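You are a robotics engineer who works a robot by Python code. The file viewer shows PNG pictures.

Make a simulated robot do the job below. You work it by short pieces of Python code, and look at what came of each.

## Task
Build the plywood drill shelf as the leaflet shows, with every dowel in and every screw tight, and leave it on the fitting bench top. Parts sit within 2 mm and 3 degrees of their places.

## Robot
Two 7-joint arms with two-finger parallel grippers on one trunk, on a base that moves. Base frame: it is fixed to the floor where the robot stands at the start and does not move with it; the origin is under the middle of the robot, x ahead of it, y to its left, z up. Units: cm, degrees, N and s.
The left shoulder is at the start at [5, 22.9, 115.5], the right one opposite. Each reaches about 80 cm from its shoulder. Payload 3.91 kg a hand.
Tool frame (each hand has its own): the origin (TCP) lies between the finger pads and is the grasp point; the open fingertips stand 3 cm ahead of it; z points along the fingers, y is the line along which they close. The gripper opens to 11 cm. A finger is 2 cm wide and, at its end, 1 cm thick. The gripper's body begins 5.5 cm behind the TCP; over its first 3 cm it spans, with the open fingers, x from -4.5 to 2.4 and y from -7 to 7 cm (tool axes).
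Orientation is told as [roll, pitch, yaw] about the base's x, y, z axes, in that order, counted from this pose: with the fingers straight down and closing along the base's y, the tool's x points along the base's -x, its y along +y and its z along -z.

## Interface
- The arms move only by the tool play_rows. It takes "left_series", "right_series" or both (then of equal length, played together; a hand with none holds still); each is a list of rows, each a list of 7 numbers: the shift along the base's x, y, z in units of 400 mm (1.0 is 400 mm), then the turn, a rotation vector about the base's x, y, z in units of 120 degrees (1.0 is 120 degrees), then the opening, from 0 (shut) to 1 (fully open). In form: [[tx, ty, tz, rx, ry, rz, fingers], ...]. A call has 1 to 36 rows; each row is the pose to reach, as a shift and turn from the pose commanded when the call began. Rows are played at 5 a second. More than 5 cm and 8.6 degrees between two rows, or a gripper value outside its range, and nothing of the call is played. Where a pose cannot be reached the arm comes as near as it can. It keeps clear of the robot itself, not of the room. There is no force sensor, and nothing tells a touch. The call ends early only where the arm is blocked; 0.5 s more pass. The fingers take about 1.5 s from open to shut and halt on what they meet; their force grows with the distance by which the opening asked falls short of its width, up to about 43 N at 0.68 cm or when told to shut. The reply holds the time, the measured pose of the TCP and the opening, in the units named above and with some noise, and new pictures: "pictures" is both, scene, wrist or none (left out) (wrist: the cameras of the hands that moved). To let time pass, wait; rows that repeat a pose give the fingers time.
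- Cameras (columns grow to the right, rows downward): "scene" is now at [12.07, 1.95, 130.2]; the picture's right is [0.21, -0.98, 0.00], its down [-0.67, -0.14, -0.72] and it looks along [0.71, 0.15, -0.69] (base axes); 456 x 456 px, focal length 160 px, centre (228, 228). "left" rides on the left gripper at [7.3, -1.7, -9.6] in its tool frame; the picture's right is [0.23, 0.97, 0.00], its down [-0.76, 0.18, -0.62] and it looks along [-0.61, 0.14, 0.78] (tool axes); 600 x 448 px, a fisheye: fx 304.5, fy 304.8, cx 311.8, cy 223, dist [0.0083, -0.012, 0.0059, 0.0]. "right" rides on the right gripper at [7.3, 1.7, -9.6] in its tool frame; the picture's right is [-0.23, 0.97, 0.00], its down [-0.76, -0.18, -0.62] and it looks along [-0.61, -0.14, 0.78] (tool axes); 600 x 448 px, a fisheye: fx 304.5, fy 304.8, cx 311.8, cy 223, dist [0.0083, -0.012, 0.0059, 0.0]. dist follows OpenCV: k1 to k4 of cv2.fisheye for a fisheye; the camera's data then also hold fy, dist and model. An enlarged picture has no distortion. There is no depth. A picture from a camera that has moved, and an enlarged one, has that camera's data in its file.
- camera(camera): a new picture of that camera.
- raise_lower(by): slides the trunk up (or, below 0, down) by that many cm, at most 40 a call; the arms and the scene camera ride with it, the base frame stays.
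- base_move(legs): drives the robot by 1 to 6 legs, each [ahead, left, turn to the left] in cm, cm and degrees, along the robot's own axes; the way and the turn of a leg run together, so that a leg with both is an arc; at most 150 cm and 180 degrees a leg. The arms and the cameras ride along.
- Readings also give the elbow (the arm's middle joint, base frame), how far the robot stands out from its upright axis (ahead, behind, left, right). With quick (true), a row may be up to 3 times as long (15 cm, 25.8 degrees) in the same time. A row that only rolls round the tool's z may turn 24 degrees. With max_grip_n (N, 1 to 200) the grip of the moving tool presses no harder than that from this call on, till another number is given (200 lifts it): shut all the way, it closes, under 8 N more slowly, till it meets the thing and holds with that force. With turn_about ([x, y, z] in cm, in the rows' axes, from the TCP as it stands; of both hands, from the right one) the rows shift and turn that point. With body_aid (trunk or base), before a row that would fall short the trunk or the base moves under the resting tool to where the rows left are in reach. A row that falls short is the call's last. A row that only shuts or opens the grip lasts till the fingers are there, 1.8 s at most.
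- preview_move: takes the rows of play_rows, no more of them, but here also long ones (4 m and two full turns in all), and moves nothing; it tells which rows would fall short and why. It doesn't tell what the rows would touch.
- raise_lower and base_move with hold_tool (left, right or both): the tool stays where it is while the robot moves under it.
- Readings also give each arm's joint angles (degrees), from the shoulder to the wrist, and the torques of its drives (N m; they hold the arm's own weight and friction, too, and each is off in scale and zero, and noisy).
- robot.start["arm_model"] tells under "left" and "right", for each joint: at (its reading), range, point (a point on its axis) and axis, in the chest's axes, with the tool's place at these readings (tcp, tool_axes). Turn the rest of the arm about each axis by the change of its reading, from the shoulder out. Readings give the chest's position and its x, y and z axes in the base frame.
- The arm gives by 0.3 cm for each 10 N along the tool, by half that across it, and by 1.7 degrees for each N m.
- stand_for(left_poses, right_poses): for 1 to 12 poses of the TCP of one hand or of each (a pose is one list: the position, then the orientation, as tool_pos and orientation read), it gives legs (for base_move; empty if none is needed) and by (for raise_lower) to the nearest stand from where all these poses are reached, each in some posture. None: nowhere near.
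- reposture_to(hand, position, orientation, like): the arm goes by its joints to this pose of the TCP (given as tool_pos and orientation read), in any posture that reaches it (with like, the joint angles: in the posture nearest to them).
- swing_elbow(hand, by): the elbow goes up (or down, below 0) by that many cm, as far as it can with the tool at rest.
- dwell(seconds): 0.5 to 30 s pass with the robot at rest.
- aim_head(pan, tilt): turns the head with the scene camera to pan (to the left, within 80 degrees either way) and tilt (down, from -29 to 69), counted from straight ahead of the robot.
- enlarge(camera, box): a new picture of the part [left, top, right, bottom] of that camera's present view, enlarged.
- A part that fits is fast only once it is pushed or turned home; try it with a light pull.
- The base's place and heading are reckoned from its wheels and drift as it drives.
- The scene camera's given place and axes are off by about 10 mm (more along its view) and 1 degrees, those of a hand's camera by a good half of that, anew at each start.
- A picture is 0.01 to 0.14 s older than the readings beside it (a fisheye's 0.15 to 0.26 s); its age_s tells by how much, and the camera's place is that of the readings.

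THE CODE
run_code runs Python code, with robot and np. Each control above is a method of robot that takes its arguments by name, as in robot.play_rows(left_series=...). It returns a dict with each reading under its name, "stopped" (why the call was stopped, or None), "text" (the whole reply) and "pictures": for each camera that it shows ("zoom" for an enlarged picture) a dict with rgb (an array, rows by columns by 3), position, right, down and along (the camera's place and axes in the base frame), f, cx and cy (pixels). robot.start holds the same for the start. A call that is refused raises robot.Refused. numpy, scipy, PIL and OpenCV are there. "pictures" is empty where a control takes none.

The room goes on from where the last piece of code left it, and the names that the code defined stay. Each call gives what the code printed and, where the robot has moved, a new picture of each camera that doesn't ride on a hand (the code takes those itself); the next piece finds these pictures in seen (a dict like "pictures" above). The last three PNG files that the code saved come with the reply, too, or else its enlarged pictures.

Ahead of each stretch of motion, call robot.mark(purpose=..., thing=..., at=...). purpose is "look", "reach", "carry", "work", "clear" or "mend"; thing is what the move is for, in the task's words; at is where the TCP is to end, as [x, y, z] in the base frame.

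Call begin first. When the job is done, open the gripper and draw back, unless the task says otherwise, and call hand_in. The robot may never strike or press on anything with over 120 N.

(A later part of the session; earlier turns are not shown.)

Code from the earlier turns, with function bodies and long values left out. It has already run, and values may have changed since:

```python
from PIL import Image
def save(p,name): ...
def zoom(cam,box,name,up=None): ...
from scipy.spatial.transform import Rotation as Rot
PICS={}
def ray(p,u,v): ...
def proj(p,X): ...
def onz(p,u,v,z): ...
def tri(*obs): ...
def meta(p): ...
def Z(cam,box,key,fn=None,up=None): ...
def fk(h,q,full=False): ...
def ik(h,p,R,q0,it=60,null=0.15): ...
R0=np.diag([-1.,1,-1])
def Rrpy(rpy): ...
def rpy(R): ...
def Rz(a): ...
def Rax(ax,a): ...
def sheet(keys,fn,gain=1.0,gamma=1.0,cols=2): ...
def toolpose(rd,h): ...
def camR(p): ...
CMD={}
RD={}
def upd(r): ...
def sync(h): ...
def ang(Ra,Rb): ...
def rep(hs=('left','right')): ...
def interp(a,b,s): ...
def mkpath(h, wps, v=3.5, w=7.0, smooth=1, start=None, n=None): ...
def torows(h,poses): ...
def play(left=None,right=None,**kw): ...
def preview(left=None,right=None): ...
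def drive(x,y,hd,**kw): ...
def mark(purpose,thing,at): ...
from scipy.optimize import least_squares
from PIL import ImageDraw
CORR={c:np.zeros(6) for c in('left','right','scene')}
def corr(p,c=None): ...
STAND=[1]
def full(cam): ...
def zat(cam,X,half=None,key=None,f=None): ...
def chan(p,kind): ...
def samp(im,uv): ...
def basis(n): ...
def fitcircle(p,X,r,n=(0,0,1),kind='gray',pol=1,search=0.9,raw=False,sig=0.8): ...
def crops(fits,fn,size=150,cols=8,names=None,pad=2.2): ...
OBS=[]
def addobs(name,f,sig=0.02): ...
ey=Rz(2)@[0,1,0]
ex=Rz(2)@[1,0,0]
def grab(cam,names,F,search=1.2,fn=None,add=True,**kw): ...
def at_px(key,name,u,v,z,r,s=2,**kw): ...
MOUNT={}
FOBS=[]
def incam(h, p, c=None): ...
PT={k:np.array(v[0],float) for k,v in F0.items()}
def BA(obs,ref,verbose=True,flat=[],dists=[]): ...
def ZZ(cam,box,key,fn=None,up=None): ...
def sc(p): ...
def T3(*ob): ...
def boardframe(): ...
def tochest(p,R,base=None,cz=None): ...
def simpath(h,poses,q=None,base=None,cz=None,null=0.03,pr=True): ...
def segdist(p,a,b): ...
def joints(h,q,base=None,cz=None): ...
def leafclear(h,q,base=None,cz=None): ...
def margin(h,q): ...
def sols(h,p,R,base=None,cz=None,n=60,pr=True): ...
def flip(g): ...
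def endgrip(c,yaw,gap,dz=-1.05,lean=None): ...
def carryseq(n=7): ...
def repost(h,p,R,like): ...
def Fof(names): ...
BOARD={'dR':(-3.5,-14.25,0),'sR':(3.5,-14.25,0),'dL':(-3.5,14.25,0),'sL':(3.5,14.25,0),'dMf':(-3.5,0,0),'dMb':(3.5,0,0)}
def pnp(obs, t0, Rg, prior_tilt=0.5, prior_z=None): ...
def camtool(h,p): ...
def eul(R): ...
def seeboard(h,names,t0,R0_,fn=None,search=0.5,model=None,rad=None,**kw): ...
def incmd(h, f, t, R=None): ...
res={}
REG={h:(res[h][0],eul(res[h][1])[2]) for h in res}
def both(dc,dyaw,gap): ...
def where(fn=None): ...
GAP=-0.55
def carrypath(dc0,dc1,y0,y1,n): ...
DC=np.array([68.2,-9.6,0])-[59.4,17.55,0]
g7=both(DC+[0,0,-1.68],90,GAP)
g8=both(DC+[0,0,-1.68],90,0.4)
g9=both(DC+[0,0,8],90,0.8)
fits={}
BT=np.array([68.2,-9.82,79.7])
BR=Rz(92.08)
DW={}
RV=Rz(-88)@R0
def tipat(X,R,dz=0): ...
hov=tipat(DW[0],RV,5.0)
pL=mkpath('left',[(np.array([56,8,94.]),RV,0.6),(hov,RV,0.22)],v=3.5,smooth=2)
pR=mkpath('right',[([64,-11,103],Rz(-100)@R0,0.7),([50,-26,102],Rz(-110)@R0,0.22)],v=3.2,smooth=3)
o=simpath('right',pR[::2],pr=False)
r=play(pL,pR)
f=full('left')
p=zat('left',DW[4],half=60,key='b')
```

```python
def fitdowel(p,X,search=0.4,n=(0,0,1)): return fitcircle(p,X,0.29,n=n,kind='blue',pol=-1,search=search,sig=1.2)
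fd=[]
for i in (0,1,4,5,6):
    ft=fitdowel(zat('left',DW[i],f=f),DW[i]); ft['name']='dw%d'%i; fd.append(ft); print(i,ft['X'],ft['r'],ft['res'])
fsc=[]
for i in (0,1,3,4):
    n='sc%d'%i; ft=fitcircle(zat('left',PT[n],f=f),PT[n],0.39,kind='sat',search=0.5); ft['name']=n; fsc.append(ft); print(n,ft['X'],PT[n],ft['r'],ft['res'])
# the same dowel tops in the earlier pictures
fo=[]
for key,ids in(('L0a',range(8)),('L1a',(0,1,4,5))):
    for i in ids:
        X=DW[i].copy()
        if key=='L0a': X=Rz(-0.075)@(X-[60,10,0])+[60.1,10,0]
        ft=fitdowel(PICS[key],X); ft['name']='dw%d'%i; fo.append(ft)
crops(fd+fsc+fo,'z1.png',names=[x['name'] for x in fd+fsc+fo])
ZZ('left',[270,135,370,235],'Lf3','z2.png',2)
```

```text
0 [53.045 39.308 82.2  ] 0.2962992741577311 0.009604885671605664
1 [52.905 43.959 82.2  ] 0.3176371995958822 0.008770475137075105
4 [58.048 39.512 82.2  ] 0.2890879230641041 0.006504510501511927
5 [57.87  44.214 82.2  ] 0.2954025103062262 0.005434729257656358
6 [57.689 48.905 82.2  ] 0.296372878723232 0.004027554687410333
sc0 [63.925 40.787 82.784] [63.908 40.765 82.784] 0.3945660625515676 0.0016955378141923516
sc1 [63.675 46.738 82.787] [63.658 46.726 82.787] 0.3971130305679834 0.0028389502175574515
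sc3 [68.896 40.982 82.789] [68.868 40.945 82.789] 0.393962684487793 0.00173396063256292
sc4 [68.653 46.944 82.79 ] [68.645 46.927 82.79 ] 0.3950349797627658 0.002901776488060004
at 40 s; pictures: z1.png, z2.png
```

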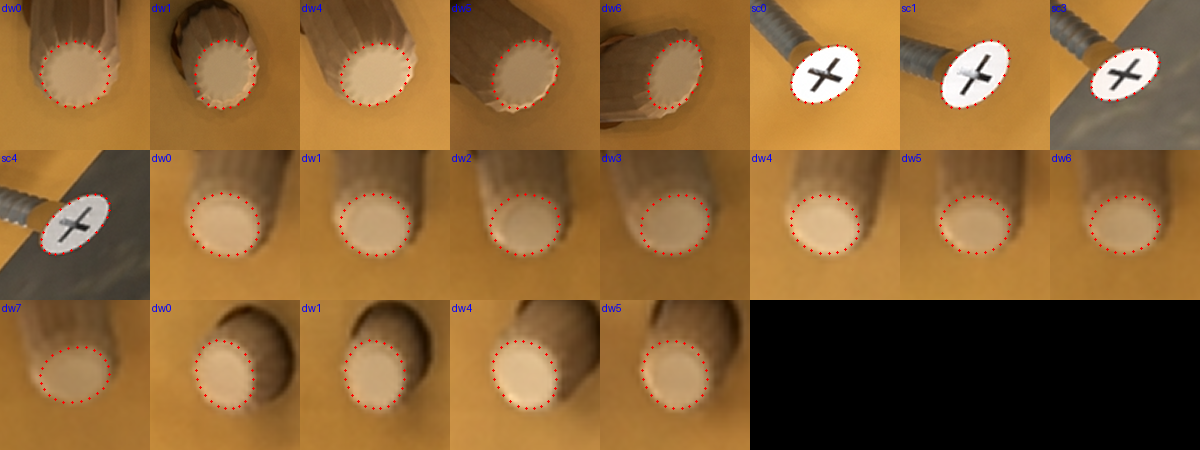

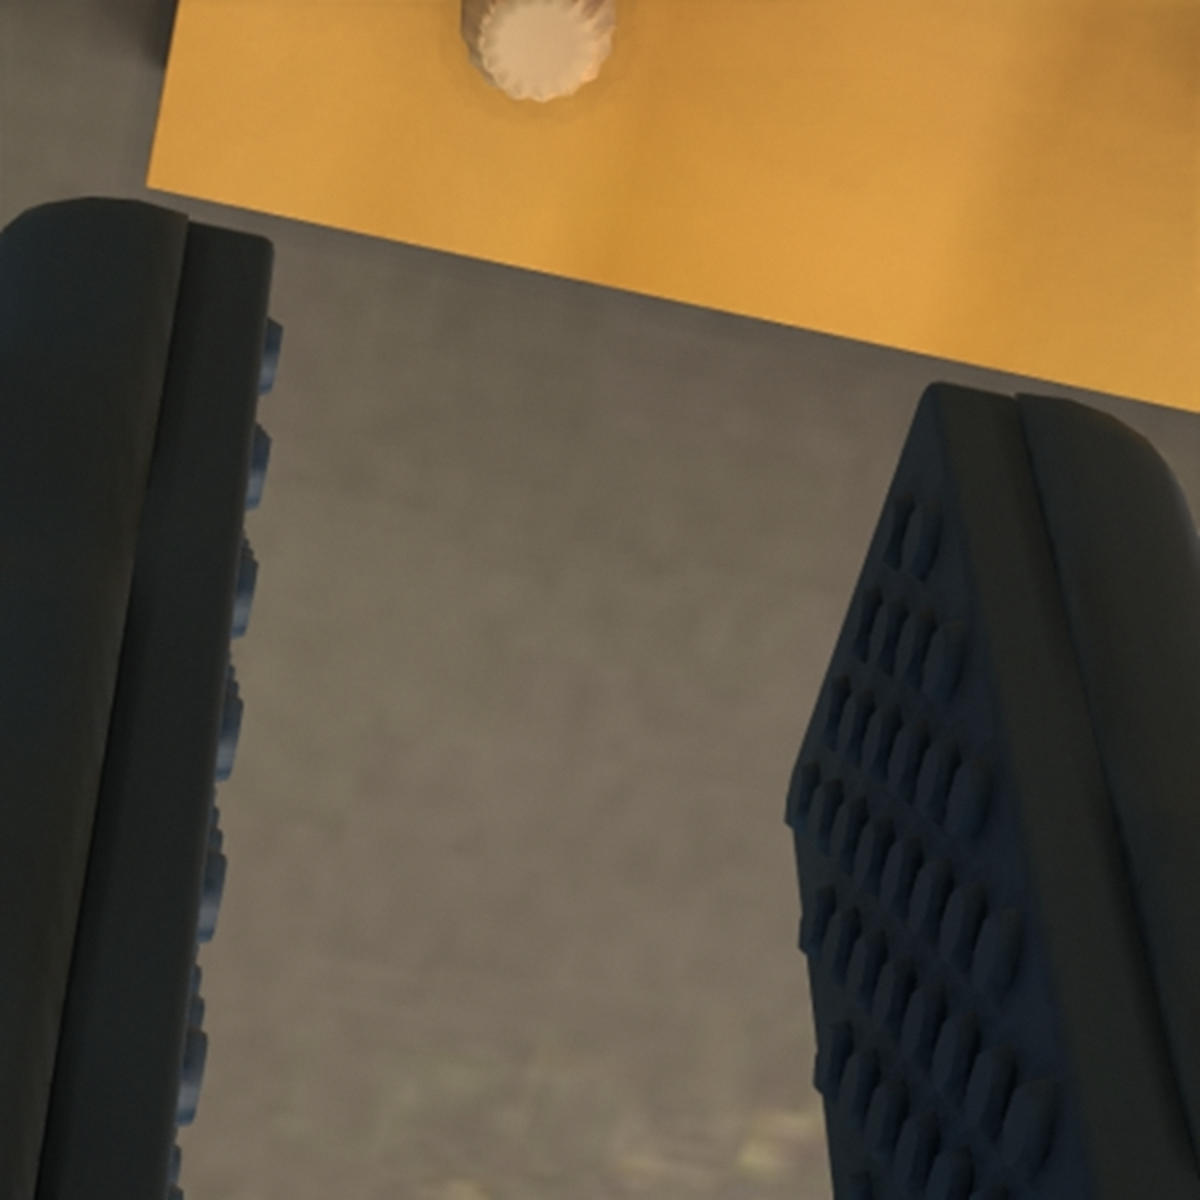

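```python
for u,v,sx,sy in((274,238,1,-1),(931,379,1,1),(791,775,-1,1)): FOBS.append(dict(h='left',p=meta(PICS['Lf3']),uv=np.array([u,v])/2,sx=sx,sy=sy,w=2.41))
for x in fd+fo: PT.setdefault(x['name'],DW[int(x['name'][2:])].copy()); addobs(x['name'],x,0.02 if x in fd else 0.03) if False else None
for x in fd: addobs(x['name'],x,0.02)
for x in fo: addobs(x['name'],x,0.03)
for x in fsc: addobs(x['name'],x,0.012)
import inspect
def BA(obs,ref,verbose=True,flat=[],dists=[],shotsig=(.1,.1,.1,.2,.2,.2)):
    names=sorted({o['name'] for o in obs}); stands=sorted({o['p']['stand'] for o in obs}-{ref})
    shots=sorted({(o['p']['cam'],o['p']['t']) for o in obs}); cams=['left','right','scene']
    x0=np.r_[np.concatenate([CORR[c] for c in cams]),[1,3,0.07],np.zeros(3*len(stands)),np.zeros(6*len(shots)),np.concatenate([PT[n] for n in names])]
    i1=21; i2=i1+3*len(stands); i3=i2+6*len(shots)
    ci=np.array([cams.index(o['p']['cam']) for o in obs]); RR=np.array([camR(o['p']) for o in obs]); PP=np.array([o['p']['position'] for o in obs]); si=np.array([shots.index((o['p']['cam'],o['p']['t'])) for o in obs]); ni=np.array([names.index(o['name']) for o in obs]); sti=np.array([stands.index(o['p']['stand']) if o['p']['stand']!=ref else -1 for o in obs])
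    dd=np.array([camR(o['p']).T@ray(o['p'],*o['uv'])[1] for o in obs]); sg=np.array([o['sig'] for o in obs])
    fd=[(cams.index(o['h']),camR(o['p']).T@ray(o['p'],*o['uv'])[1],o) for o in FOBS]
    ss=np.array([shotsig if s[0]!='scene' else (.06,.06,.06,.06,.06,.06) for s in shots])
    def res(x,parts=False):
        C=x[:18].reshape(3,6); St=np.vstack([x[i1:i2].reshape(-1,3),np.zeros(3)]); Sh=x[i2:i3].reshape(-1,6); X=x[i3:].reshape(-1,3)
        Xs=X[ni]; s=St[sti]; Xs=Rot.from_rotvec(np.outer(np.radians(s[:,2]),[0,0,1])).apply(Xs-[60,10,0])+[60,10,0]+np.c_[s[:,:2],np.zeros(len(s))]
        o_=PP+np.einsum('nij,nj->ni',RR,C[ci,:3])+Sh[si,:3]
        d=np.einsum('nij,nj->ni',RR,Rot.from_rotvec(np.radians(C[ci,3:]+Sh[si,3:])).apply(dd))
        e=np.cross(d,Xs-o_); fe=[]
        for c,dv,o in fd:
            v,M=MOUNT[o['h']]; oo=v+M@C[c,:3]; dv=M@Rot.from_rotvec(np.radians(C[c,3:])).apply(dv)
            fe.append(np.cross(dv,np.array([o['sx']*x[18],o['sy']*(o['w']/2+x[20]),x[19]])-oo))
        if parts: return e,np.array(fe)
        ex_=[(X[names.index(a)][2]-X[names.index(b)][2])/0.01 for g in flat for a,b in zip(g[:-1],g[1:]) if a in names and b in names]
        ex_+=[(np.linalg.norm(X[names.index(a)]-X[names.index(b)])-dist)/0.005 for a,b,dist in dists]
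        pri=np.r_[(C/np.array([[.4]*3+[.5]*3,[.4]*3+[.5]*3,[.8]*3+[.9]*3])).ravel(),(x[18:21]-[1,3,0.06])/[0.1,0.05,0.05],(St[:-1]/[1,1,1]).ravel(),(Sh/ss).ravel()]
        return np.r_[(e/sg[:,None]).ravel(),np.ravel(fe)/0.012,pri,ex_]
    s=least_squares(res,x0,loss='soft_l1',f_scale=2.5); x=s.x
    cov=np.sqrt(np.diag(np.linalg.pinv(s.jac.T@s.jac)))
    for i,c in enumerate(cams):
        CORR[c]=x[6*i:6*i+6]
        if verbose: print(c,CORR[c],'+-',cov[6*i:6*i+6])
    for i,n in enumerate(names): PT[n]=x[i3+3*i:i3+3*i+3]
    e,fe=res(x,True)
    if verbose:
        print('finger',x[18:21],cov[18:21],'stands',stands,x[i1:i2],'rms',np.sqrt((e**2).sum(1).mean()),'finger rms',np.sqrt((fe**2).sum(1).mean()))
        print('worst',[(obs[i]['name'],obs[i]['p']['cam'],obs[i]['p']['t'],round(float(np.linalg.norm(e[i])),3)) for i in np.argsort(-np.linalg.norm(e,axis=1))[:5]])
    return dict(zip(shots,x[i2:i3].reshape(-1,6)))
for h in fits:
    for x in fits[h]:
        PT.setdefault(x['name']+'_b',BT+BR@np.array(BOARD[x['name']])); addobs(x['name']+'_b',x,0.01)
import itertools
DISTS=[(a+s,b+s,float(np.linalg.norm(np.subtract(BOARD[a],BOARD[b])))) for s in('','_b') for a,b in itertools.combinations(BOARD,2)]
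FLAT=[['dR','sR','dL','sL','dMf','dMb','gR'],['sc%d'%i for i in range(6)],['dw%d'%i for i in range(8)],[k+'_b' for k in BOARD]]
sh=BA(OBS,1,flat=FLAT,dists=DISTS)
for k,v in sh.items(): print(k,v)
for k in sorted(PT): print(k,PT[k])
```

```text
left [-0.171  0.065  0.67  -0.144 -0.109  0.067] +- [0.025 0.041 0.047 0.115 0.095 0.056]
right [-0.344  0.034  0.254  0.207  0.145 -0.61 ] +- [0.032 0.044 0.047 0.124 0.109 0.057]
scene [0.542 1.017 0.547 0.717 0.259 0.572] +- [0.197 0.245 0.104 0.22  0.173 0.104]
finger [0.979 2.982 0.07 ] [0.005 0.049 0.009] stands [0] [ 0.182 -0.046 -0.088] rms 0.0077238057033400635 finger rms 0.02163852061245447
worst [('sc3', 'right', 0.0, 0.025), ('sc0', 'right', 0.0, 0.025), ('sL', 'left', 0.0, 0.018), ('sc1', 'right', 0.0, 0.017), ('dw5', 'left', 0.0, 0.014)]
('left', 0.0) [ 0.027 -0.033 -0.003  0.023 -0.013 -0.108]
('left', 6.1) [-0.029  0.018  0.014  0.06   0.036 -0.052]
('left', 15.4) [ 0.136 -0.009 -0.032  0.136  0.035  0.002]
('left', 17.5) [-0.043 -0.024 -0.082 -0.045 -0.036  0.04 ]
('left', 32.8) [ 0.005  0.03  -0.083  0.042  0.15  -0.121]
('left', 40.5) [-0.023  0.055 -0.042  0.081 -0.036  0.043]
('right', 0.0) [-0.017  0.013 -0.018  0.087 -0.052  0.04 ]
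('right', 6.1) [-0.086  0.014  0.026  0.079 -0.056  0.144]
('right', 15.4) [ 0.016  0.045  0.031 -0.064  0.359 -0.402]
('right', 17.5) [ 0.027 -0.072  0.135 -0.095 -0.085  0.071]
('right', 32.8) [-0.005 -0.03   0.083 -0.046 -0.084  0.12 ]
('scene', 0.0) [-0.004  0.007  0.004  0.002 -0.01  -0.003]
('scene', 6.1) [ 0.005 -0.01  -0.01   0.001  0.011  0.006]
dL [55.291 31.66  81.002]
dL_b [ 54.123 -13.874  79.696]
dMb [62.835 17.69  81.002]
dMb_b [68.121 -6.382 79.698]
dMf [55.842 17.421 81.001]
dMf_b [ 68.364 -13.377  79.697]
dR [56.39   3.181 81.002]
dR_b [ 82.606 -12.879  79.694]
dw0 [53.029 39.332 82.044]
dw1 [52.89  43.984 82.044]
dw2 [52.709 48.693 82.043]
dw3 [52.528 53.422 82.043]
dw4 [58.034 39.517 82.042]
dw5 [57.859 44.21  82.041]
dw6 [57.696 48.909 82.041]
dw7 [57.512 53.609 82.041]
gL [78.083 32.712 81.567]
gR [80.35   4.111 81.002]
sL [62.285 31.93  81.002]
sL_b [53.879 -6.878 79.696]
sR [63.384  3.451 81.002]
sR_b [82.361 -5.883 79.695]
sc0 [63.953 40.759 82.586]
sc1 [63.716 46.73  82.588]
sc2 [63.495 52.716 82.588]
sc3 [68.934 40.936 82.588]
sc4 [68.715 46.923 82.587]
sc5 [68.377 53.033 82.588]
at 40 s; pictures: none, as the robot has not moved
```

```python
for o_ in FOBS:
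    q=incam(o_['h'],o_['p']); oo,d=ray(q,*o_['uv']); print(o_['h'],o_['w'],o_['sx'],o_['sy'],oo+d*(3-oo[2])/d[2])
BLK0=PT['dw0'].copy(); BLK={k:PT[k]-BLK0 for k in PT if k[:2] in('dw','sc')}
BLK['sc5']=BLK['sc2']+BLK['sc4']-BLK['sc1']
t,R,e=pnp([(x['p'],x['uv'],BLK[x['name']],0.01+x['res']) for x in fd+fsc],BLK0,np.eye(3)); print(t,eul(R),e)
tc=incmd('left',f,t); print('in cmd',tc)
T,Rt=camtool('left',f); print('tool frame',Rt.T@(t-T))
# lean of the dowels: top against the block's hole
p=zat('left',t,f=f); Image.fromarray(p['rgb']).resize((1200,1200),Image.BICUBIC).save('z1.png')
im=Image.open('z1.png'); d=ImageDraw.Draw(im); q=corr(p); th=np.linspace(0,2*np.pi,40)
for dz,r_,c in((0,0.29,'red'),(-0.2,0.4,'blue'),(-1.5,0.4,'lime')):
    for x,y in proj(q,t+[0,0,dz]+r_*np.c_[np.cos(th),np.sin(th),0*th])*2: d.ellipse([x-1,y-1,x+1,y+1],fill=c)
u,v=proj(q,t+[0,0,-0.7])[0]*2; im.crop((u-200,v-200,u+200,v+200)).resize((1000,1000),Image.BICUBIC).save('z1.png')
```

```text
left 11.0 1 -1 [ 0.971 -5.581  3.   ]
left 11.0 -1 -1 [-1.001 -5.571  3.   ]
left 11.0 1 1 [0.981 5.579 3.   ]
left 11.0 -1 1 [-1.01   5.591  3.   ]
right 11.0 1 -1 [ 0.973 -5.579  3.   ]
right 11.0 -1 -1 [-0.991 -5.584  3.   ]
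right 11.0 1 1 [0.973 5.581 3.   ]
right 11.0 -1 1 [-0.994  5.577  3.   ]
left 2.41 1 -1 [ 0.964 -1.272  3.   ]
left 2.41 1 1 [0.962 1.281 3.   ]
left 2.41 -1 1 [-0.911  1.264  3.   ]
[53.065 39.257 82.103] [-0.059  0.007  0.058] 0.005837275273507918
in cmd [53.1   39.277 82.155]
tool frame [-0.124  0.045  8.045]
at 40 s; pictures: z1.png
```

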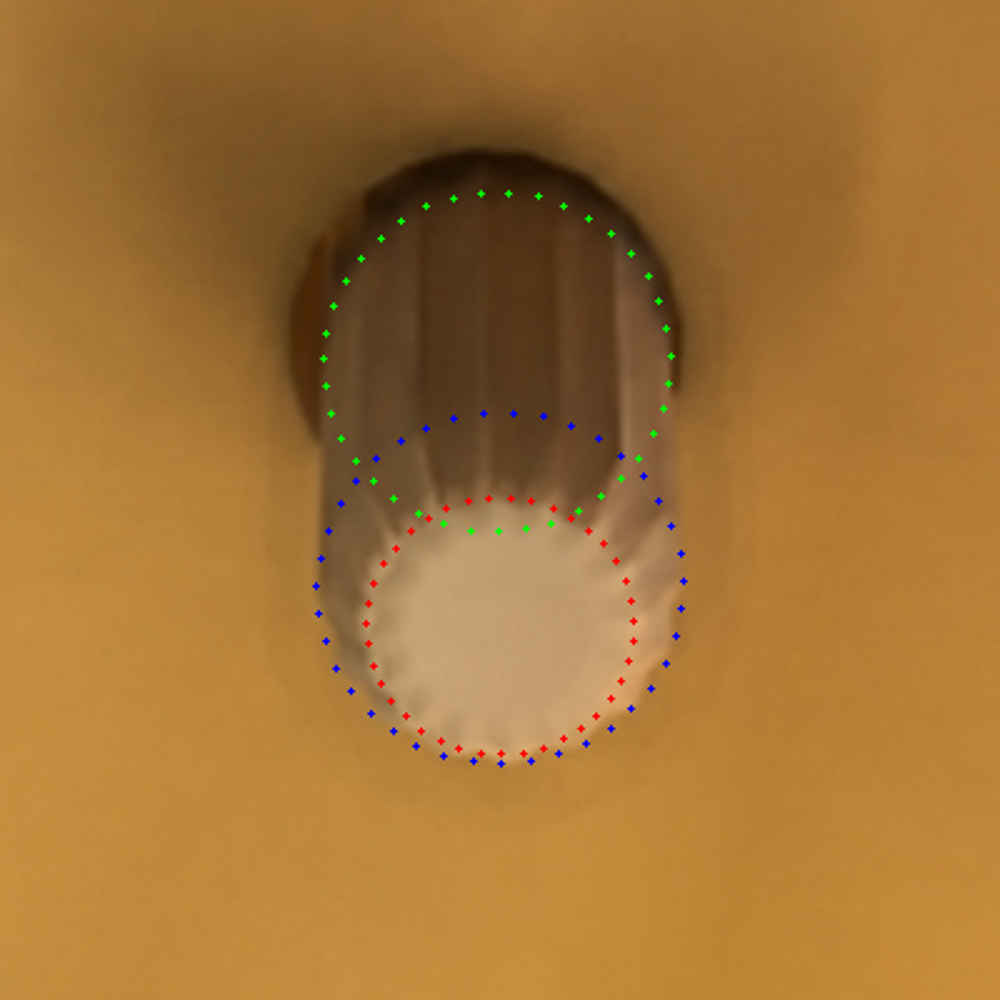

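```python
pk=tipat(tc,RV,-1.2)
r=play(left=mkpath('left',[(pk+[0,0,1.5],RV,0.18,2.0),(pk,RV,0.16,0.8)]))
f=full('left'); zat('left',t,f=f,key='a'); fa=fitdowel(PICS['a'],t); T,Rt=camtool('left',f)
q=incam('left',PICS['a']); oo,d=ray(q,*fa['uv']); print('top in tool frame (z=1.8)',oo+d*(1.8-oo[2])/d[2],fa['r'])
r=play(left=[[pk,RV,0.0]]); rep(['left']); tq0=np.array(RD['left_joint torques'])
f=full('left'); zat('left',t,f=f,key='b')
mark('carry','dowel',tipat(BT+BR@np.array(BOARD['dL']),RV,0.7))
r=play(left=mkpath('left',[(pk+[0,0,2.0],RV,0,0.8),(pk+[0,0,4.0],RV,0,1.5)])); rep(['left'])
f=full('left'); T,Rt=camtool('left',f); zat('left',T+Rt@[0,0,3.3],f=f,key='c'); zat('left',t,f=f,key='d')
sheet(['a','b','c','d'],'z1.png')
```

```text
top in tool frame (z=1.8) [ 0.125 -0.053  1.8  ] 0.2794076528850989
t 43.0 stopped None base [19.81, 0.18, 9.4] chest z 115.29
left [53.06 39.45 83.93] [0.0, 0.0, -87.9] w 0.63 err [-0.04  0.17 -0.03] [0.  0.  0.1] 
    q [68.4, 70.0, -87.6, 110.8, 76.5, -76.0, -55.1] elbow [27.91, 53.52, 110.37]
t 44.4 stopped None base [19.81, 0.18, 9.4] chest z 115.29
left [53.07 39.18 87.94] [0.0, 0.0, -87.9] w 0.63 err [-0.03 -0.1  -0.02] [0.  0.  0.1] 
    q [71.8, 71.6, -84.5, 113.4, 80.0, -81.5, -55.2] elbow [27.07, 53.63, 111.66]
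at 44 s; pictures: scene, z1.png
```

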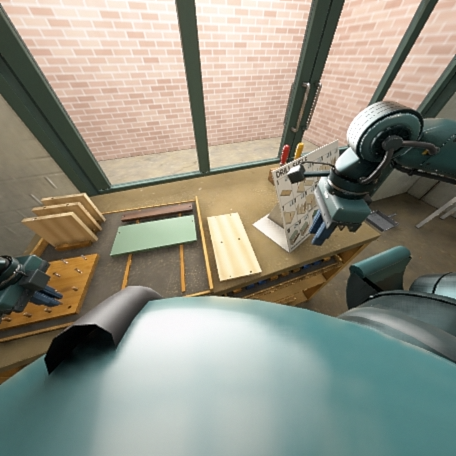

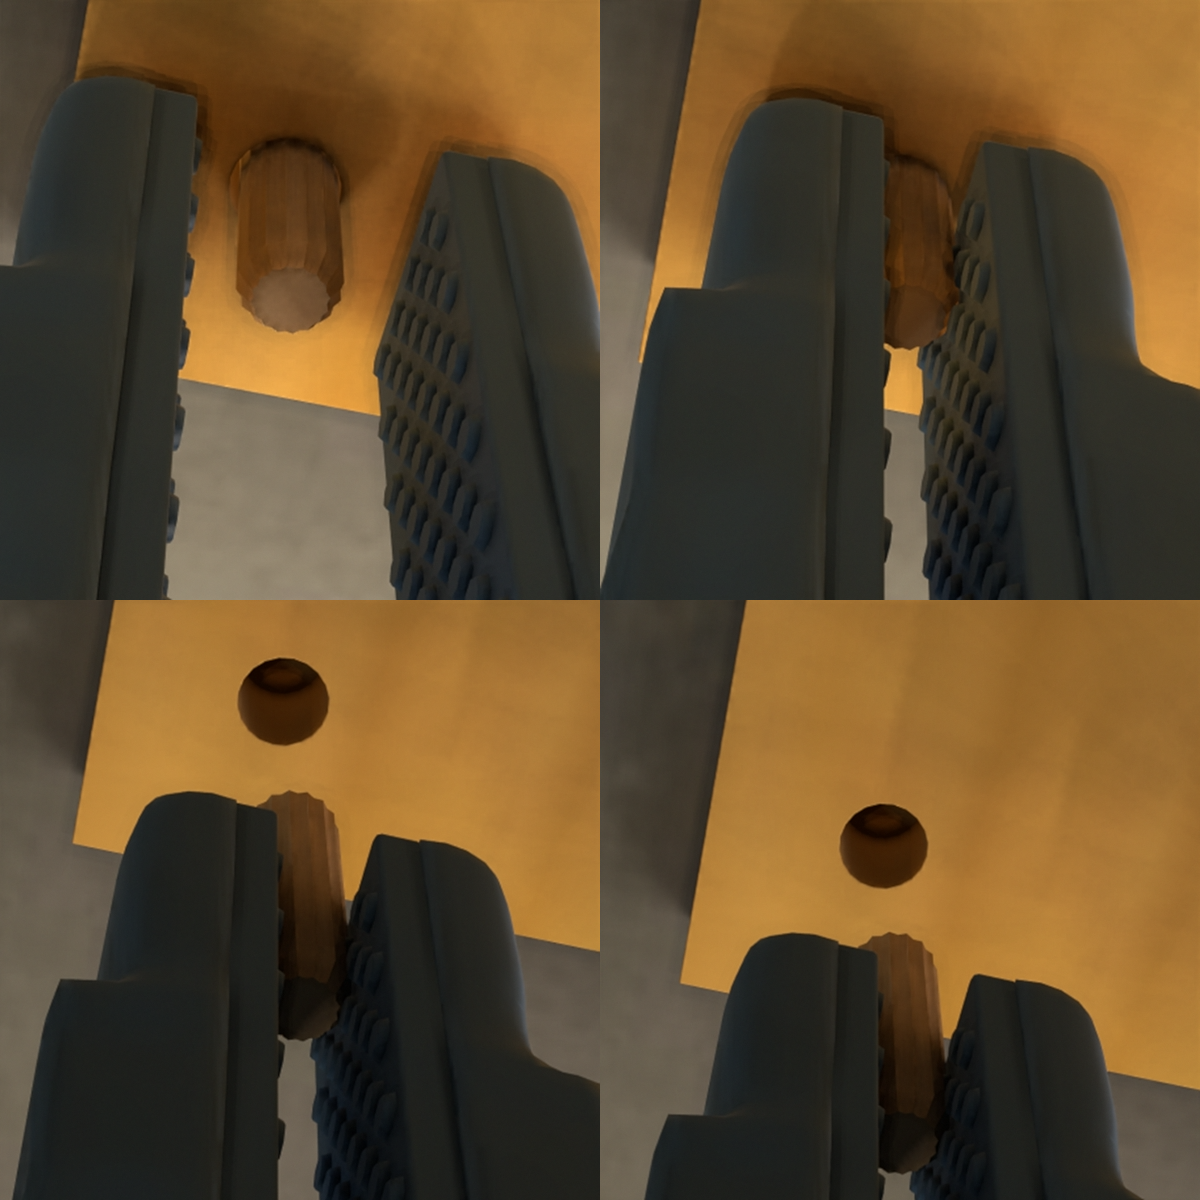

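```python
def fkw(h,q,base=None,cz=None):
    x,y,hd=base or RD['robot x, y, heading']; T,R=fk(h,q); return Rz(hd)@T+[x,y,cz or RD['chest position'][2]],Rz(hd)@R
for q in ([60,30,-50,115,-60,70,0],[60,50,-30,110,-50,80,0],[70,60,-45,110,-60,80,0],[60,55,-30,100,-45,85,0]):
    T,R=fk('right',q); Tw,Rw=fkw('right',q); print(q,'chest',T.round(0),'world',Tw.round(0),'z',Rw[:,2].round(2),'x',Rw[:,0].round(2),[j.round(0) for j in joints('right',q)[1:3]])
# block from the present picture
obs=[];ff=[]
for n in ('dw1','dw4','dw5','sc0','sc3'):
    X=t+BLK[n]; p=zat('left',X,f=f); x=fitdowel(p,X) if n[0]=='d' else fitcircle(p,X,0.39,kind='sat',search=0.4); ff.append(x); obs.append((p,x['uv'],BLK[n],0.01+x['res']))
t2,R2,e=pnp(obs,t,np.eye(3)); T,Rt=camtool('left',f); print('old top in tool',Rt.T@(t2-T),e)
for dz in (-1.5,-1.6):
    hx=fitcircle(PICS['d'],t2+[0,0,dz],0.45,search=0.2); print('hole',hx['r'],hx['X']-t2,Rt.T@(hx['X']-T))
def overlay(p,curves,fn,centre=None,half=200,size=900,raw=False):
    q=p if raw else corr(p); uv=[(proj(q,c),col) for c,col in curves]
    c0=np.mean(np.vstack([a for a,_ in uv]),0) if centre is None else proj(q,centre)[0]; s=size/(2*half)
    im=Image.fromarray(p['rgb']).transform((size,size),Image.AFFINE,(1/s,0,c0[0]-half,0,1/s,c0[1]-half),Image.BICUBIC); d=ImageDraw.Draw(im)
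    for a,col in uv:
        for x,y in (a-c0+half)*s: d.ellipse([x-1,y-1,x+1,y+1],fill=col)
    if fn: im.save(fn)
    return im
def ring(c,r,n=(0,0,1),k=40):
    a,b,n=basis(n); th=np.linspace(0,2*np.pi,k,endpoint=False); return np.array(c)+r*(np.outer(np.cos(th),a)+np.outer(np.sin(th),b))
x0=0.12
overlay(incam('left',PICS['c']),[(ring([x0,0,1.8],.29),'red'),(ring([x0,0,2.0],.4),'blue'),(ring([x0,0,4.6],.4),'lime'),(ring([x0,0,4.8],.29),'yellow')],'z1.png',half=170,raw=True)
```

```text
[60, 30, -50, 115, -60, 70, 0] chest [31.  2. -5.] world [ 50.   8. 110.] z [-0.57  0.73 -0.38] x [0.35 0.64 0.69] [array([ 55., -32., 103.]), array([ 61.,  -6., 118.])]
[60, 50, -30, 110, -50, 80, 0] chest [ 38. -13.   2.] world [ 60.  -7. 118.] z [-0.31  0.87 -0.4 ] x [0.49 0.5  0.71] [array([ 51., -41., 106.]), array([ 65., -23., 125.])]
[70, 60, -45, 110, -60, 80, 0] chest [ 42. -17.  -2.] world [ 64. -10. 113.] z [-0.09  0.75 -0.66] x [0.52 0.6  0.61] [array([ 49., -45., 111.]), array([ 65., -24., 125.])]
[60, 55, -30, 100, -45, 85, 0] chest [ 42. -19.   2.] world [ 64. -12. 118.] z [-0.27  0.89 -0.37] x [0.64 0.46 0.62] [array([ 49., -43., 107.]), array([ 69., -29., 125.])]
old top in tool [ 0.012 -0.063  5.756] 0.004994243029863439
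hole 0.44503740925334506 [-0.046  0.045 -1.5  ] [ 0.058 -0.108  7.256]
hole 0.4477552750099196 [-0.035  0.004 -1.6  ] [ 0.017 -0.098  7.356]
at 44 s; pictures: z1.png
```

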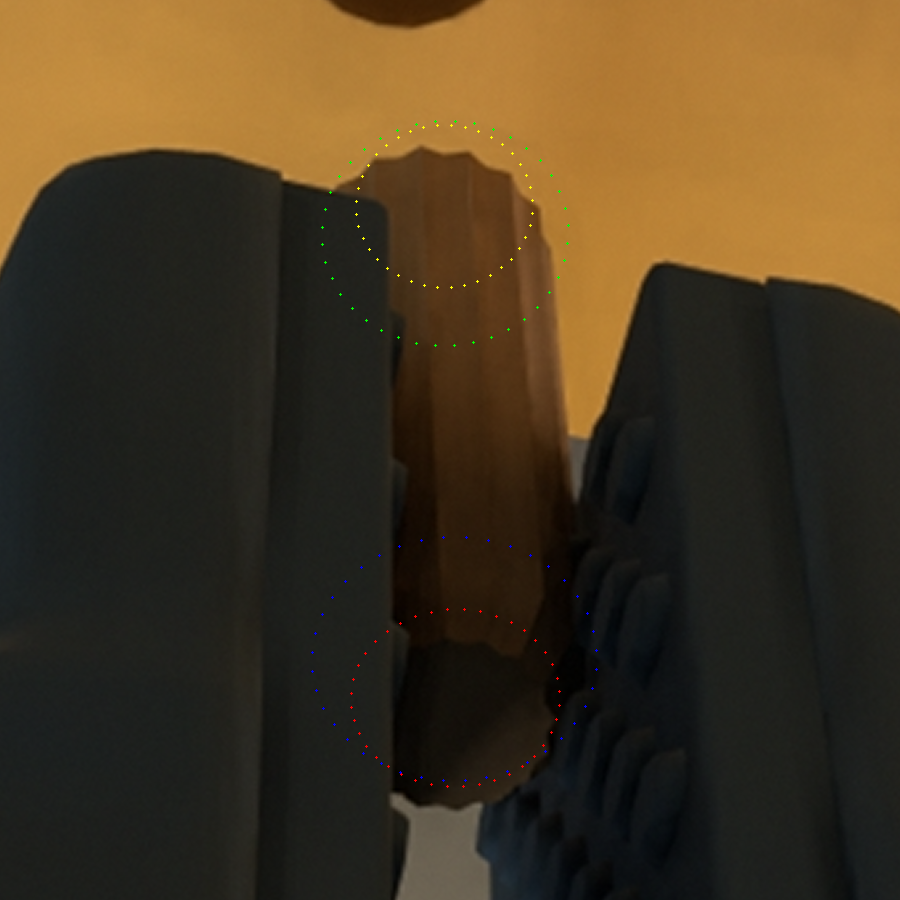

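```python
def robw(v): x,y,hd=RD['robot x, y, heading']; return Rz(hd)@np.array(v,float)+[x,y,0]
hd=RD['robot x, y, heading'][2]
for v,Rr in (([42,-42,112],Rax([0,1,0],-35)@Rz(-90)@R0),([38,-45,110],Rax([0,1,0],-20)@Rz(0)@R0)):
    print(v,robw(v)); sols('right',robw(v),Rz(hd)@Rr,n=40)
```

```text
[42, -42, 112] [ 68.106 -34.396 112.   ]
[-14.  88.  40. 119.  85. -83. 117.] margin 25 elbow [ 35. -52. 115.] leaf 21
[  8. 141. -19. 119. 130. -30.  98.] margin 6 elbow [ 30. -41. 139.] leaf 21
[ 19. 117. -12. 119. 102. -54. 116.] margin 25 elbow [ 30. -50. 129.] leaf 21
[  34.   56.   13.  119.   64. -115.  108.] margin 0 elbow [ 44. -46. 103.] leaf 21
[ 49.  93. -26. 119.  87. -78. 118.] margin 25 elbow [ 34. -52. 117.] leaf 21
[ 66.  92. -42. 119.  86. -80. 118.] margin 25 elbow [ 34. -52. 117.] leaf 21
[  89.  -19.   64.  119.  -64. -115.    4.] margin 0 elbow [ 57.  -9. 116.] leaf 21
[-41.  88.  67. 119. -95.  82. -62.] margin 25 elbow [ 35. -52. 116.] leaf 21
[  6. 146. -21. 119. -40.  26. -89.] margin 1 elbow [ 30. -39. 141.] leaf 21
[ 63.  92. -39. 119. -94.  79. -62.] margin 25 elbow [ 34. -52. 117.] leaf 21
[ 75.  92. -51. 119. -94.  80. -62.] margin 25 elbow [ 34. -52. 116.] leaf 21
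[ 88.  92. -63. 119. -94.  81. -62.] margin 25 elbow [ 35. -52. 116.] leaf 21
[ 170.   92. -144.  119.  -96.   83.  -63.] margin 0 elbow [ 35. -52. 115.] leaf 21
[38, -45, 110] [ 64.649 -38.009 110.   ]
[-66.  87.  91. 114.  92. -95.  21.] margin 0 elbow [ 34. -52. 116.] leaf 23
[  5. 147. -25. 114. 147. -41.  -9.] margin 0 elbow [ 31. -39. 141.] leaf 23
[ 14. 130. -18. 114. 122. -55.   9.] margin 17 elbow [ 30. -46. 134.] leaf 23
[ 23. 114. -15. 114. 108. -71.  17.] margin 30 elbow [ 30. -50. 127.] leaf 23
[  25.   71.   14.  114.   79. -115.   20.] margin 0 elbow [ 39. -50. 107.] leaf 23
[  90.  -13.   66.  114.  -79. -115.  -94.] margin 0 elbow [ 58. -11. 116.] leaf 22
[117.  93. -91. 114.  92. -95.  21.] margin 20 elbow [ 34. -52. 116.] leaf 23
[ 122.  -18.   97.  114. -100.  -83.  -94.] margin 5 elbow [ 52. -10. 131.] leaf 23
[ 170.   94. -142.  114.   90.  -99.   21.] margin 0 elbow [ 35. -52. 114.] leaf 23
[  32.  103.  -16.  114.  -80.   82. -160.] margin 12 elbow [ 32. -52. 122.] leaf 23
[  57.   95.  -35.  114.  -86.   91. -159.] margin 13 elbow [ 33. -52. 117.] leaf 23
[ 99. -16.  74. 114.  95. 106.  85.] margin 7 elbow [ 57. -10. 120.] leaf 23
[ 118.   93.  -93.  114.  -88.   95. -159.] margin 13 elbow [ 34. -52. 115.] leaf 23
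[ 138.   93. -112.  114.  -89.   96. -159.] margin 13 elbow [ 34. -52. 115.] leaf 23
[ 153.   93. -126.  114.  -89.   97. -159.] margin 13 elbow [ 35. -52. 115.] leaf 23
[ 170.   94. -142.  114.  -90.   99. -159.] margin 0 elbow [ 35. -52. 114.] leaf 23
at 44 s; pictures: none, as the robot has not moved
```

```python
DWL=np.array([0.03,-0.025,4.76])
r=play(left=mkpath('left',[(CMD['left'][0]+[0,-2,3],RV,0)],v=2))
r=drive(18,5,-20); STAND[0]=2; rep()
hole=BT+BR@np.array(BOARD['dL'])
hov=hole+[0,0,3.0]-RV@DWL
pL=mkpath('left',[(hov+[1,3,2],RV,0),(hov,RV,0,1.5)],v=4,smooth=2); print(preview(pL)); o=simpath('left',pL[-1:])
```

```text
t 47.3 stopped None base [18.09, 4.52, -20.3] chest z 115.29
left [65.54 20.5  91.05] [0.0, 0.0, -117.8] w 0.63 err [0. 0. 0.] [0. 0. 0.] 
    q [74.6, 70.3, -82.2, 116.5, 82.3, -86.3, -51.4] elbow [51.6, 47.08, 112.08]
right [ 31.37 -32.93 102.02] [-0.2, 0.0, -139.6] w 2.42 err [0. 0. 0.] [0. 0. 0.] 
    q [114.0, 89.3, -98.3, 143.8, -77.1, 99.0, -5.2] elbow [5.78, -48.45, 115.89]
every row is in reach
left [ 54.1 -13.9  87.5] [ 75.   7. -89.  91.  75. -89.  16.] e 0.00 0.0 elbow [ 60.  16. 107.]
at 47 s; pictures: scene
```

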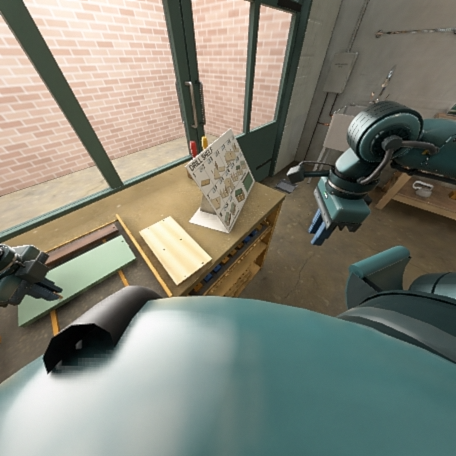

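```python
mark('carry','dowel',hov-[0,0,4])
r=play(left=pL); rep(['left'])
def boardlook(h,names,fn=None,search=0.8,**kw):
    global BT,BR
    t,R,e,fits,f=seeboard(h,names,BT,BR,fn,search=search,**kw); tc,Rc=incmd(h,f,t,R); T,Rt=camtool(h,f)
    print('board',t,eul(R),'res %.4f'%e,'| cmd',tc,eul(Rc),[round(x['res'],3) for x in fits])
    BT,BR=t,Rz(eul(R)[2]); PICS['w']=f
    return dict(t=t,R=R,tc=tc,Rc=Rc,T=T,Rt=Rt,f=f,fits=fits)
b=boardlook('left',['dL','sL','dMf','dMb'],'z1.png',search=1.2); save(b['f'],'z2.png')
print('dowel end in board',b['R'].T@(b['T']+b['Rt']@DWL-b['t'])-BOARD['dL'],'axis',b['R'].T@b['Rt'][:,2])
```

```text
t 50.4 stopped None base [18.09, 4.53, -20.4] chest z 115.33
left [ 53.94 -13.86  87.5 ] [0.1, 0.1, -88.0] w 0.63 err [-0.17  0.    0.04] [ 0.1 -0.1 -0. ] 
    q [72.6, 6.8, -86.2, 90.6, 72.7, -91.9, 15.3] elbow [59.2, 15.71, 106.14]
board [ 68.062 -10.218  79.402] [-0.048 -0.007 91.547] res 0.0009 | cmd [ 68.243 -10.254  79.414] [ 0.053  0.148 91.586] [0.001, 0.001, 0.001, 0.002]
dowel end in board [0.303 0.003 3.264] axis [ 0.003 -0.001 -1.   ]
at 50 s; pictures: scene, z1.png, z2.png
```

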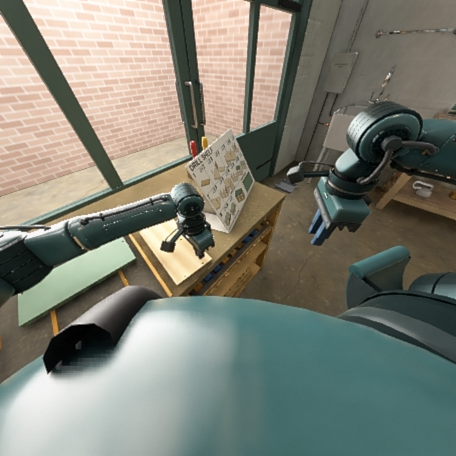

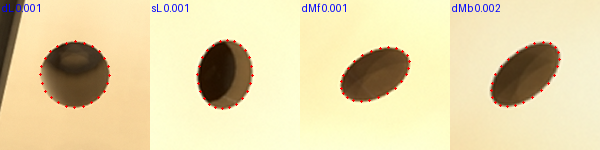

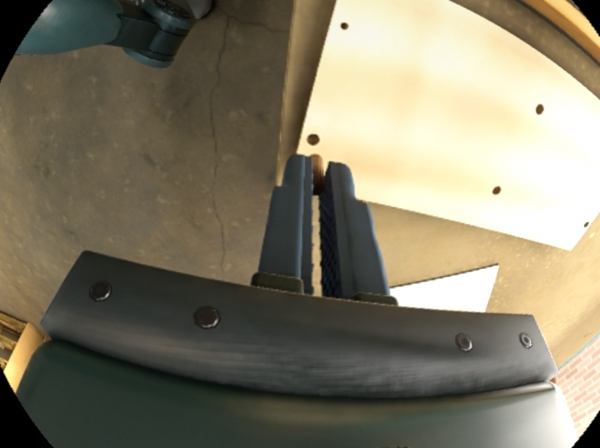

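```python
def jac(h,rd=None):
    rd=rd or RD; T,Rt,pts,axs=fk(h,rd[h+'_joint angles'],True); Rc=Rz(rd['robot x, y, heading'][2])
    return np.vstack([Rc@np.cross(axs,T-pts).T/100,Rc@axs.T])
TQ={}
def tare(h): TQ[h]=np.array(RD[h+'_joint torques'],float)
def force(h,at=None):
    # what the hand exerts since the tare, as a force at the TCP (or at a point of the tool frame)
    J=jac(h); d=np.array(RD[h+'_joint torques'])-TQ[h]; Jv=J[:3]
    if at is not None: Jv=Jv+np.cross(J[3:].T,CMD[h][1]@np.array(at)/100).T
    w=1/np.array([.35,.35,.3,.3,.12,.12,.1]); return np.linalg.lstsq((Jv*w).T,d*w,rcond=None)[0]
def rel(b,v,X): return b['R'].T@(b['T']+b['Rt']@np.array(v)-b['t'])-np.array(X,float)
def shift(h,d,v=0.8,g=None,n=None,smooth=1,**kw): return play(**{h:mkpath(h,[(CMD[h][0]+np.array(d,float),None,g)],v=v,n=n,smooth=smooth)},**kw)
e=rel(b,DWL,BOARD['dL'])
r=shift('left',b['R']@([0,0,0.4]-e),v=1.2); tare('left')
b=boardlook('left',['sL','dMf','dMb','sR'],None,search=0.3,prior_tilt=0.15); e=rel(b,DWL,BOARD['dL']); print('dowel end',e)
X=b['t']+b['R']@np.array(BOARD['dL']); p=zat('left',X,f=b['f'])
overlay(p,[(ring(X,.4),'red'),(ring(b['T']+b['Rt']@(DWL-[0,0,.2]),.4),'lime')],'z1.png',half=150)
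```

```text
board [ 68.177 -10.221  79.009] [-0.757 -0.068 91.616] res 0.1611 | cmd [ 68.163 -10.137  79.12 ] [-0.745  0.069 91.727] [0.001, 0.001, 0.001, 0.012]
dowel end [-0.076 -0.083  0.896]
at 52 s; pictures: scene, z1.png
```

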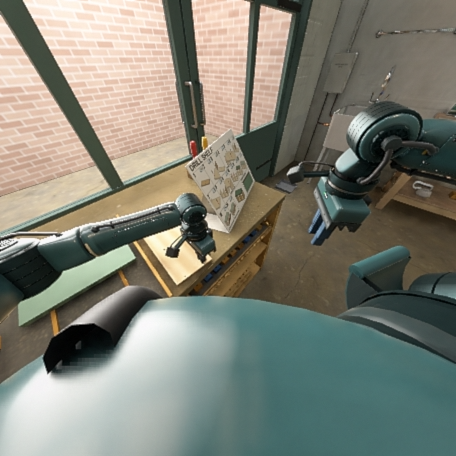

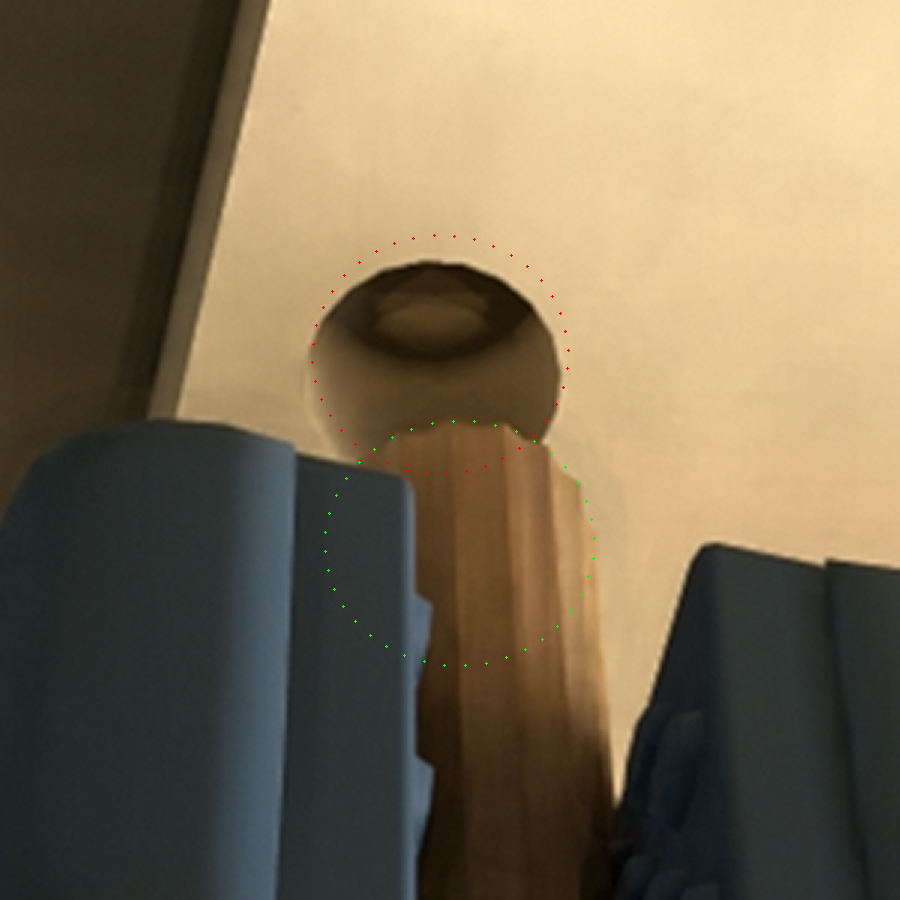

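```python
def seeboard(h,names,t0,R0_,fn=None,search=0.5,model=None,rad=None,**kw):
    model=model or BOARD; f=full(h); fits=[]
    for n in names:
        X=t0+R0_@np.array(model[n],float); r=(rad or {}).get(n,0.213 if n[0]=='s' else 0.392)
        u,v=proj(corr(f),X)[0]
        if not(3<u<f['rgb'].shape[1]-3 and 3<v<f['rgb'].shape[0]-3): print(n,'not in view'); continue
        ft=fitcircle(zat(h,X,f=f),X,r,n=R0_[:,2],search=search); ft['name']=n; ft['ok']=ft['res']<0.007 and abs(ft['r']/r-1)<0.09; fits.append(ft)
    if fn: crops(fits,fn,names=['%s %.3f %s'%(x['name'],x['res'],'' if x['ok'] else 'BAD') for x in fits])
    good=[x for x in fits if x['ok']]
    if len(good)<len(fits): print('dropped',[x['name'] for x in fits if not x['ok']])
    t,R,e=pnp([(x['p'],x['uv'],model[x['name']],0.005+x['res']) for x in good],t0,R0_,**kw)
    return t,R,e,good,f
BT=np.array([68.15,-10.2,79.4])
b=boardlook('left',['dL','sL','dMf','dMb'],'z2.png',search=0.3,prior_tilt=0.15); e=rel(b,DWL,BOARD['dL']); print('dowel end',e)
X=b['t']+b['R']@np.array(BOARD['dL']); p=zat('left',X,f=b['f'])
overlay(p,[(ring(X,.4),'red'),(ring(X-[0,0,1.0],.4),'blue'),(ring(b['T']+b['Rt']@(DWL-[0,0,.2]),.4),'lime')],'z1.png',half=150)
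```

```text
board [ 68.16  -10.232  79.013] [ 0.028 -0.018 91.56 ] res 0.0017 | cmd [ 68.147 -10.147  79.124] [ 0.04   0.119 91.671] [0.002, 0.001, 0.001, 0.001]
dowel end [-0.081 -0.093  0.694]
at 52 s; pictures: z2.png, z1.png
```

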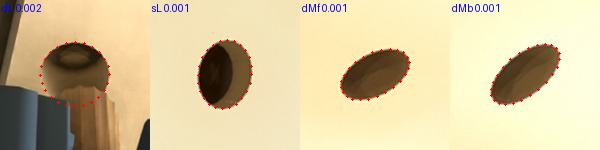

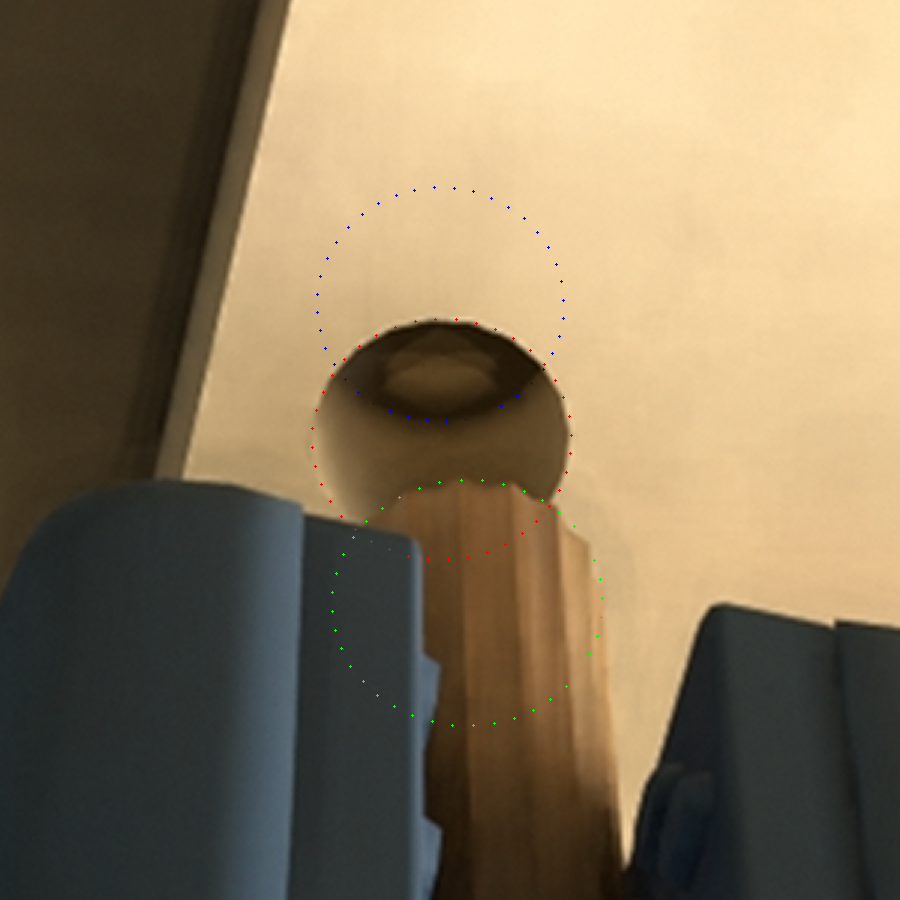

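```python
def settle(s=0.5): return upd(robot.dwell(seconds=s))
rep(['left']); settle(); rep(['left'])
b=boardlook('left',['dL','sL','dMf','dMb'],None,search=0.3,prior_tilt=0.15); e=rel(b,DWL,BOARD['dL']); print('dowel end',e,b['f']['age_s'])
print(force('left'))
```

```text
t 51.5 stopped None base [18.09, 4.53, -20.4] chest z 115.33
left [ 53.95 -14.28  84.56] [0.0, 0.1, -88.0] w 0.63 err [-0.18 -0.11 -0.04] [ 0.1  0.  -0. ] 
    q [70.1, 5.8, -88.1, 87.5, 70.2, -89.1, 13.8] elbow [58.74, 15.41, 104.8]
t 52.0 stopped None base [18.09, 4.53, -20.4] chest z 115.33
left [ 53.95 -14.29  84.56] [0.1, 0.1, -88.0] w 0.63 err [-0.18 -0.12 -0.04] [ 0.1 -0.1 -0. ] 
    q [70.1, 5.8, -88.1, 87.5, 70.2, -89.1, 13.8] elbow [58.74, 15.41, 104.8]
board [ 68.15  -10.165  79.362] [-0.011  0.015 91.539] res 0.0005 | cmd [ 68.138 -10.072  79.471] [ 0.035  0.124 91.652] [0.001, 0.001, 0.001, 0.001]
dowel end [-0.16  -0.1    0.348] 0.222
[-0.022  0.258 -0.332]
at 52 s; pictures: scene, 256_zoom.png, 257_zoom.png, 258_zoom.png
```

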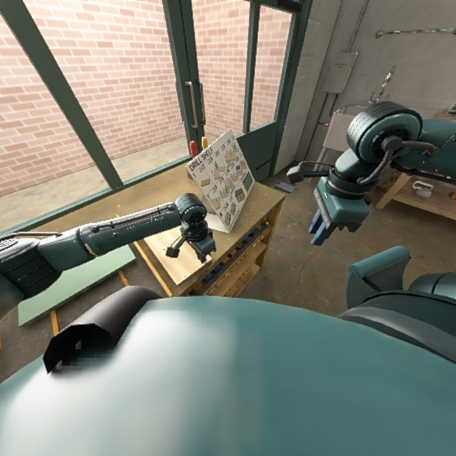

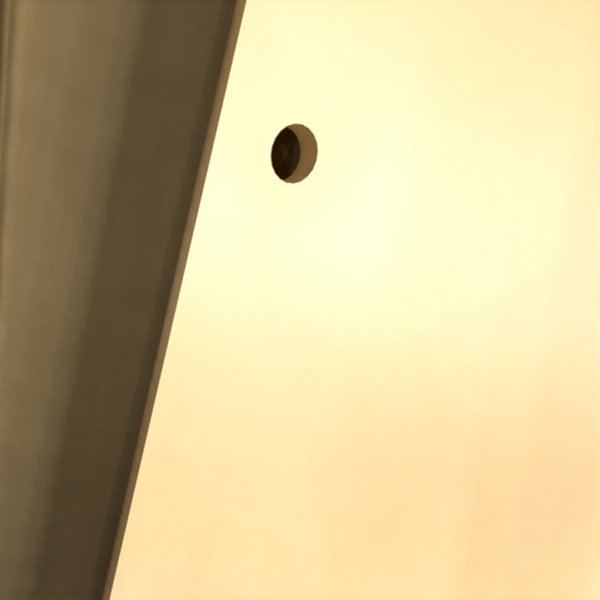

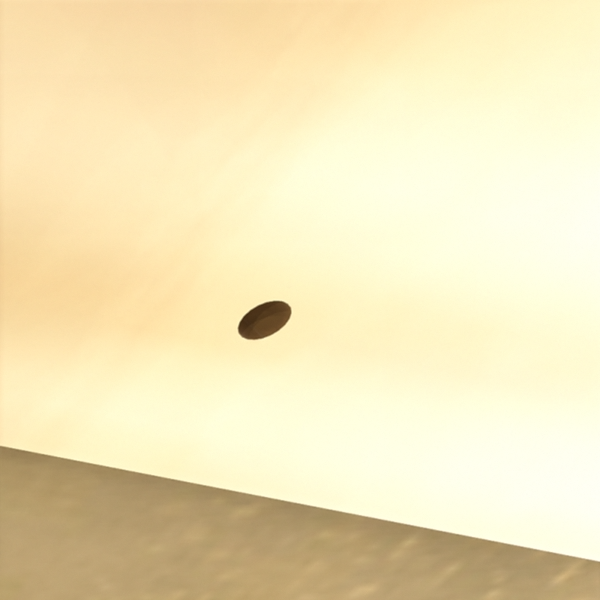

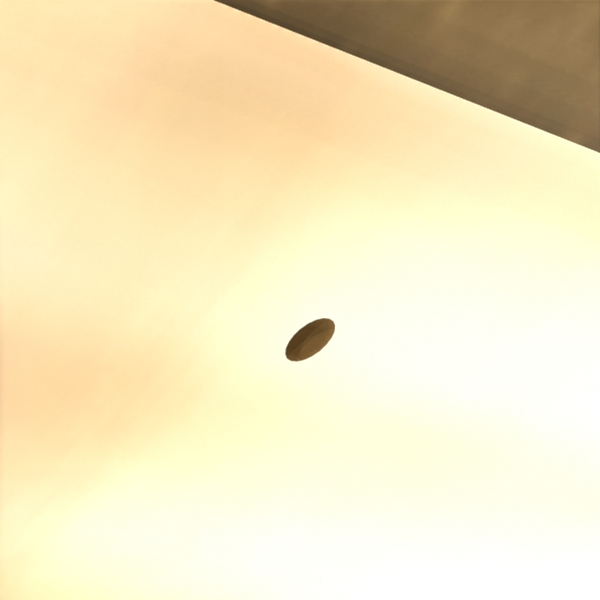

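```python
cam0=incam('left',PICS['c'])['position']
DWL=cam0+(DWL-cam0)*(4.92-cam0[2])/(4.76-cam0[2]); print(DWL)
e=rel(b,DWL,BOARD['dL']); print(e)
mark('work','dowel',CMD['left'][0]-[0,0,1.3])
r=play(left=mkpath('left',[(CMD['left'][0]+b['R']@([0,0,0.1]-e),None,None,0.15),(CMD['left'][0]+b['R']@([0,0,-0.3]-e),None,None,0.15)],smooth=0)); settle()
def chk(h='left',hole='dL',names=('sL','dMf','dMb'),v=None,fn='z1.png'):
    global b
    b=boardlook(h,list(names),None,search=0.3,prior_tilt=0.06); e=rel(b,DWL if v is None else v,BOARD[hole]); print('end in hole frame',e,'force (board axes)',b['R'].T@force(h,at=DWL),'w',RD[h+'_width'])
    X=b['t']+b['R']@np.array(BOARD[hole]); p=zat(h,X,f=b['f'])
    overlay(p,[(ring(X,.4),'red'),(ring(b['T']+b['Rt']@(DWL-[0,0,2.8]),.4),'lime')],fn,half=170); return e
e=chk()
```

```text
[-0.048 -0.005  4.92 ]
[-0.237 -0.121  0.187]
board [ 68.092 -10.369  79.358] [ 0.002  0.025 91.552] res 0.0026 | cmd [ 68.17  -10.116  79.351] [-0.029  0.107 91.624] [0.001, 0.001, 0.002]
end in hole frame [ 0.038  0.029 -0.162] force (board axes) [ 0.346  0.256 -0.01 ] w 0.63
at 54 s; pictures: scene, z1.png
```

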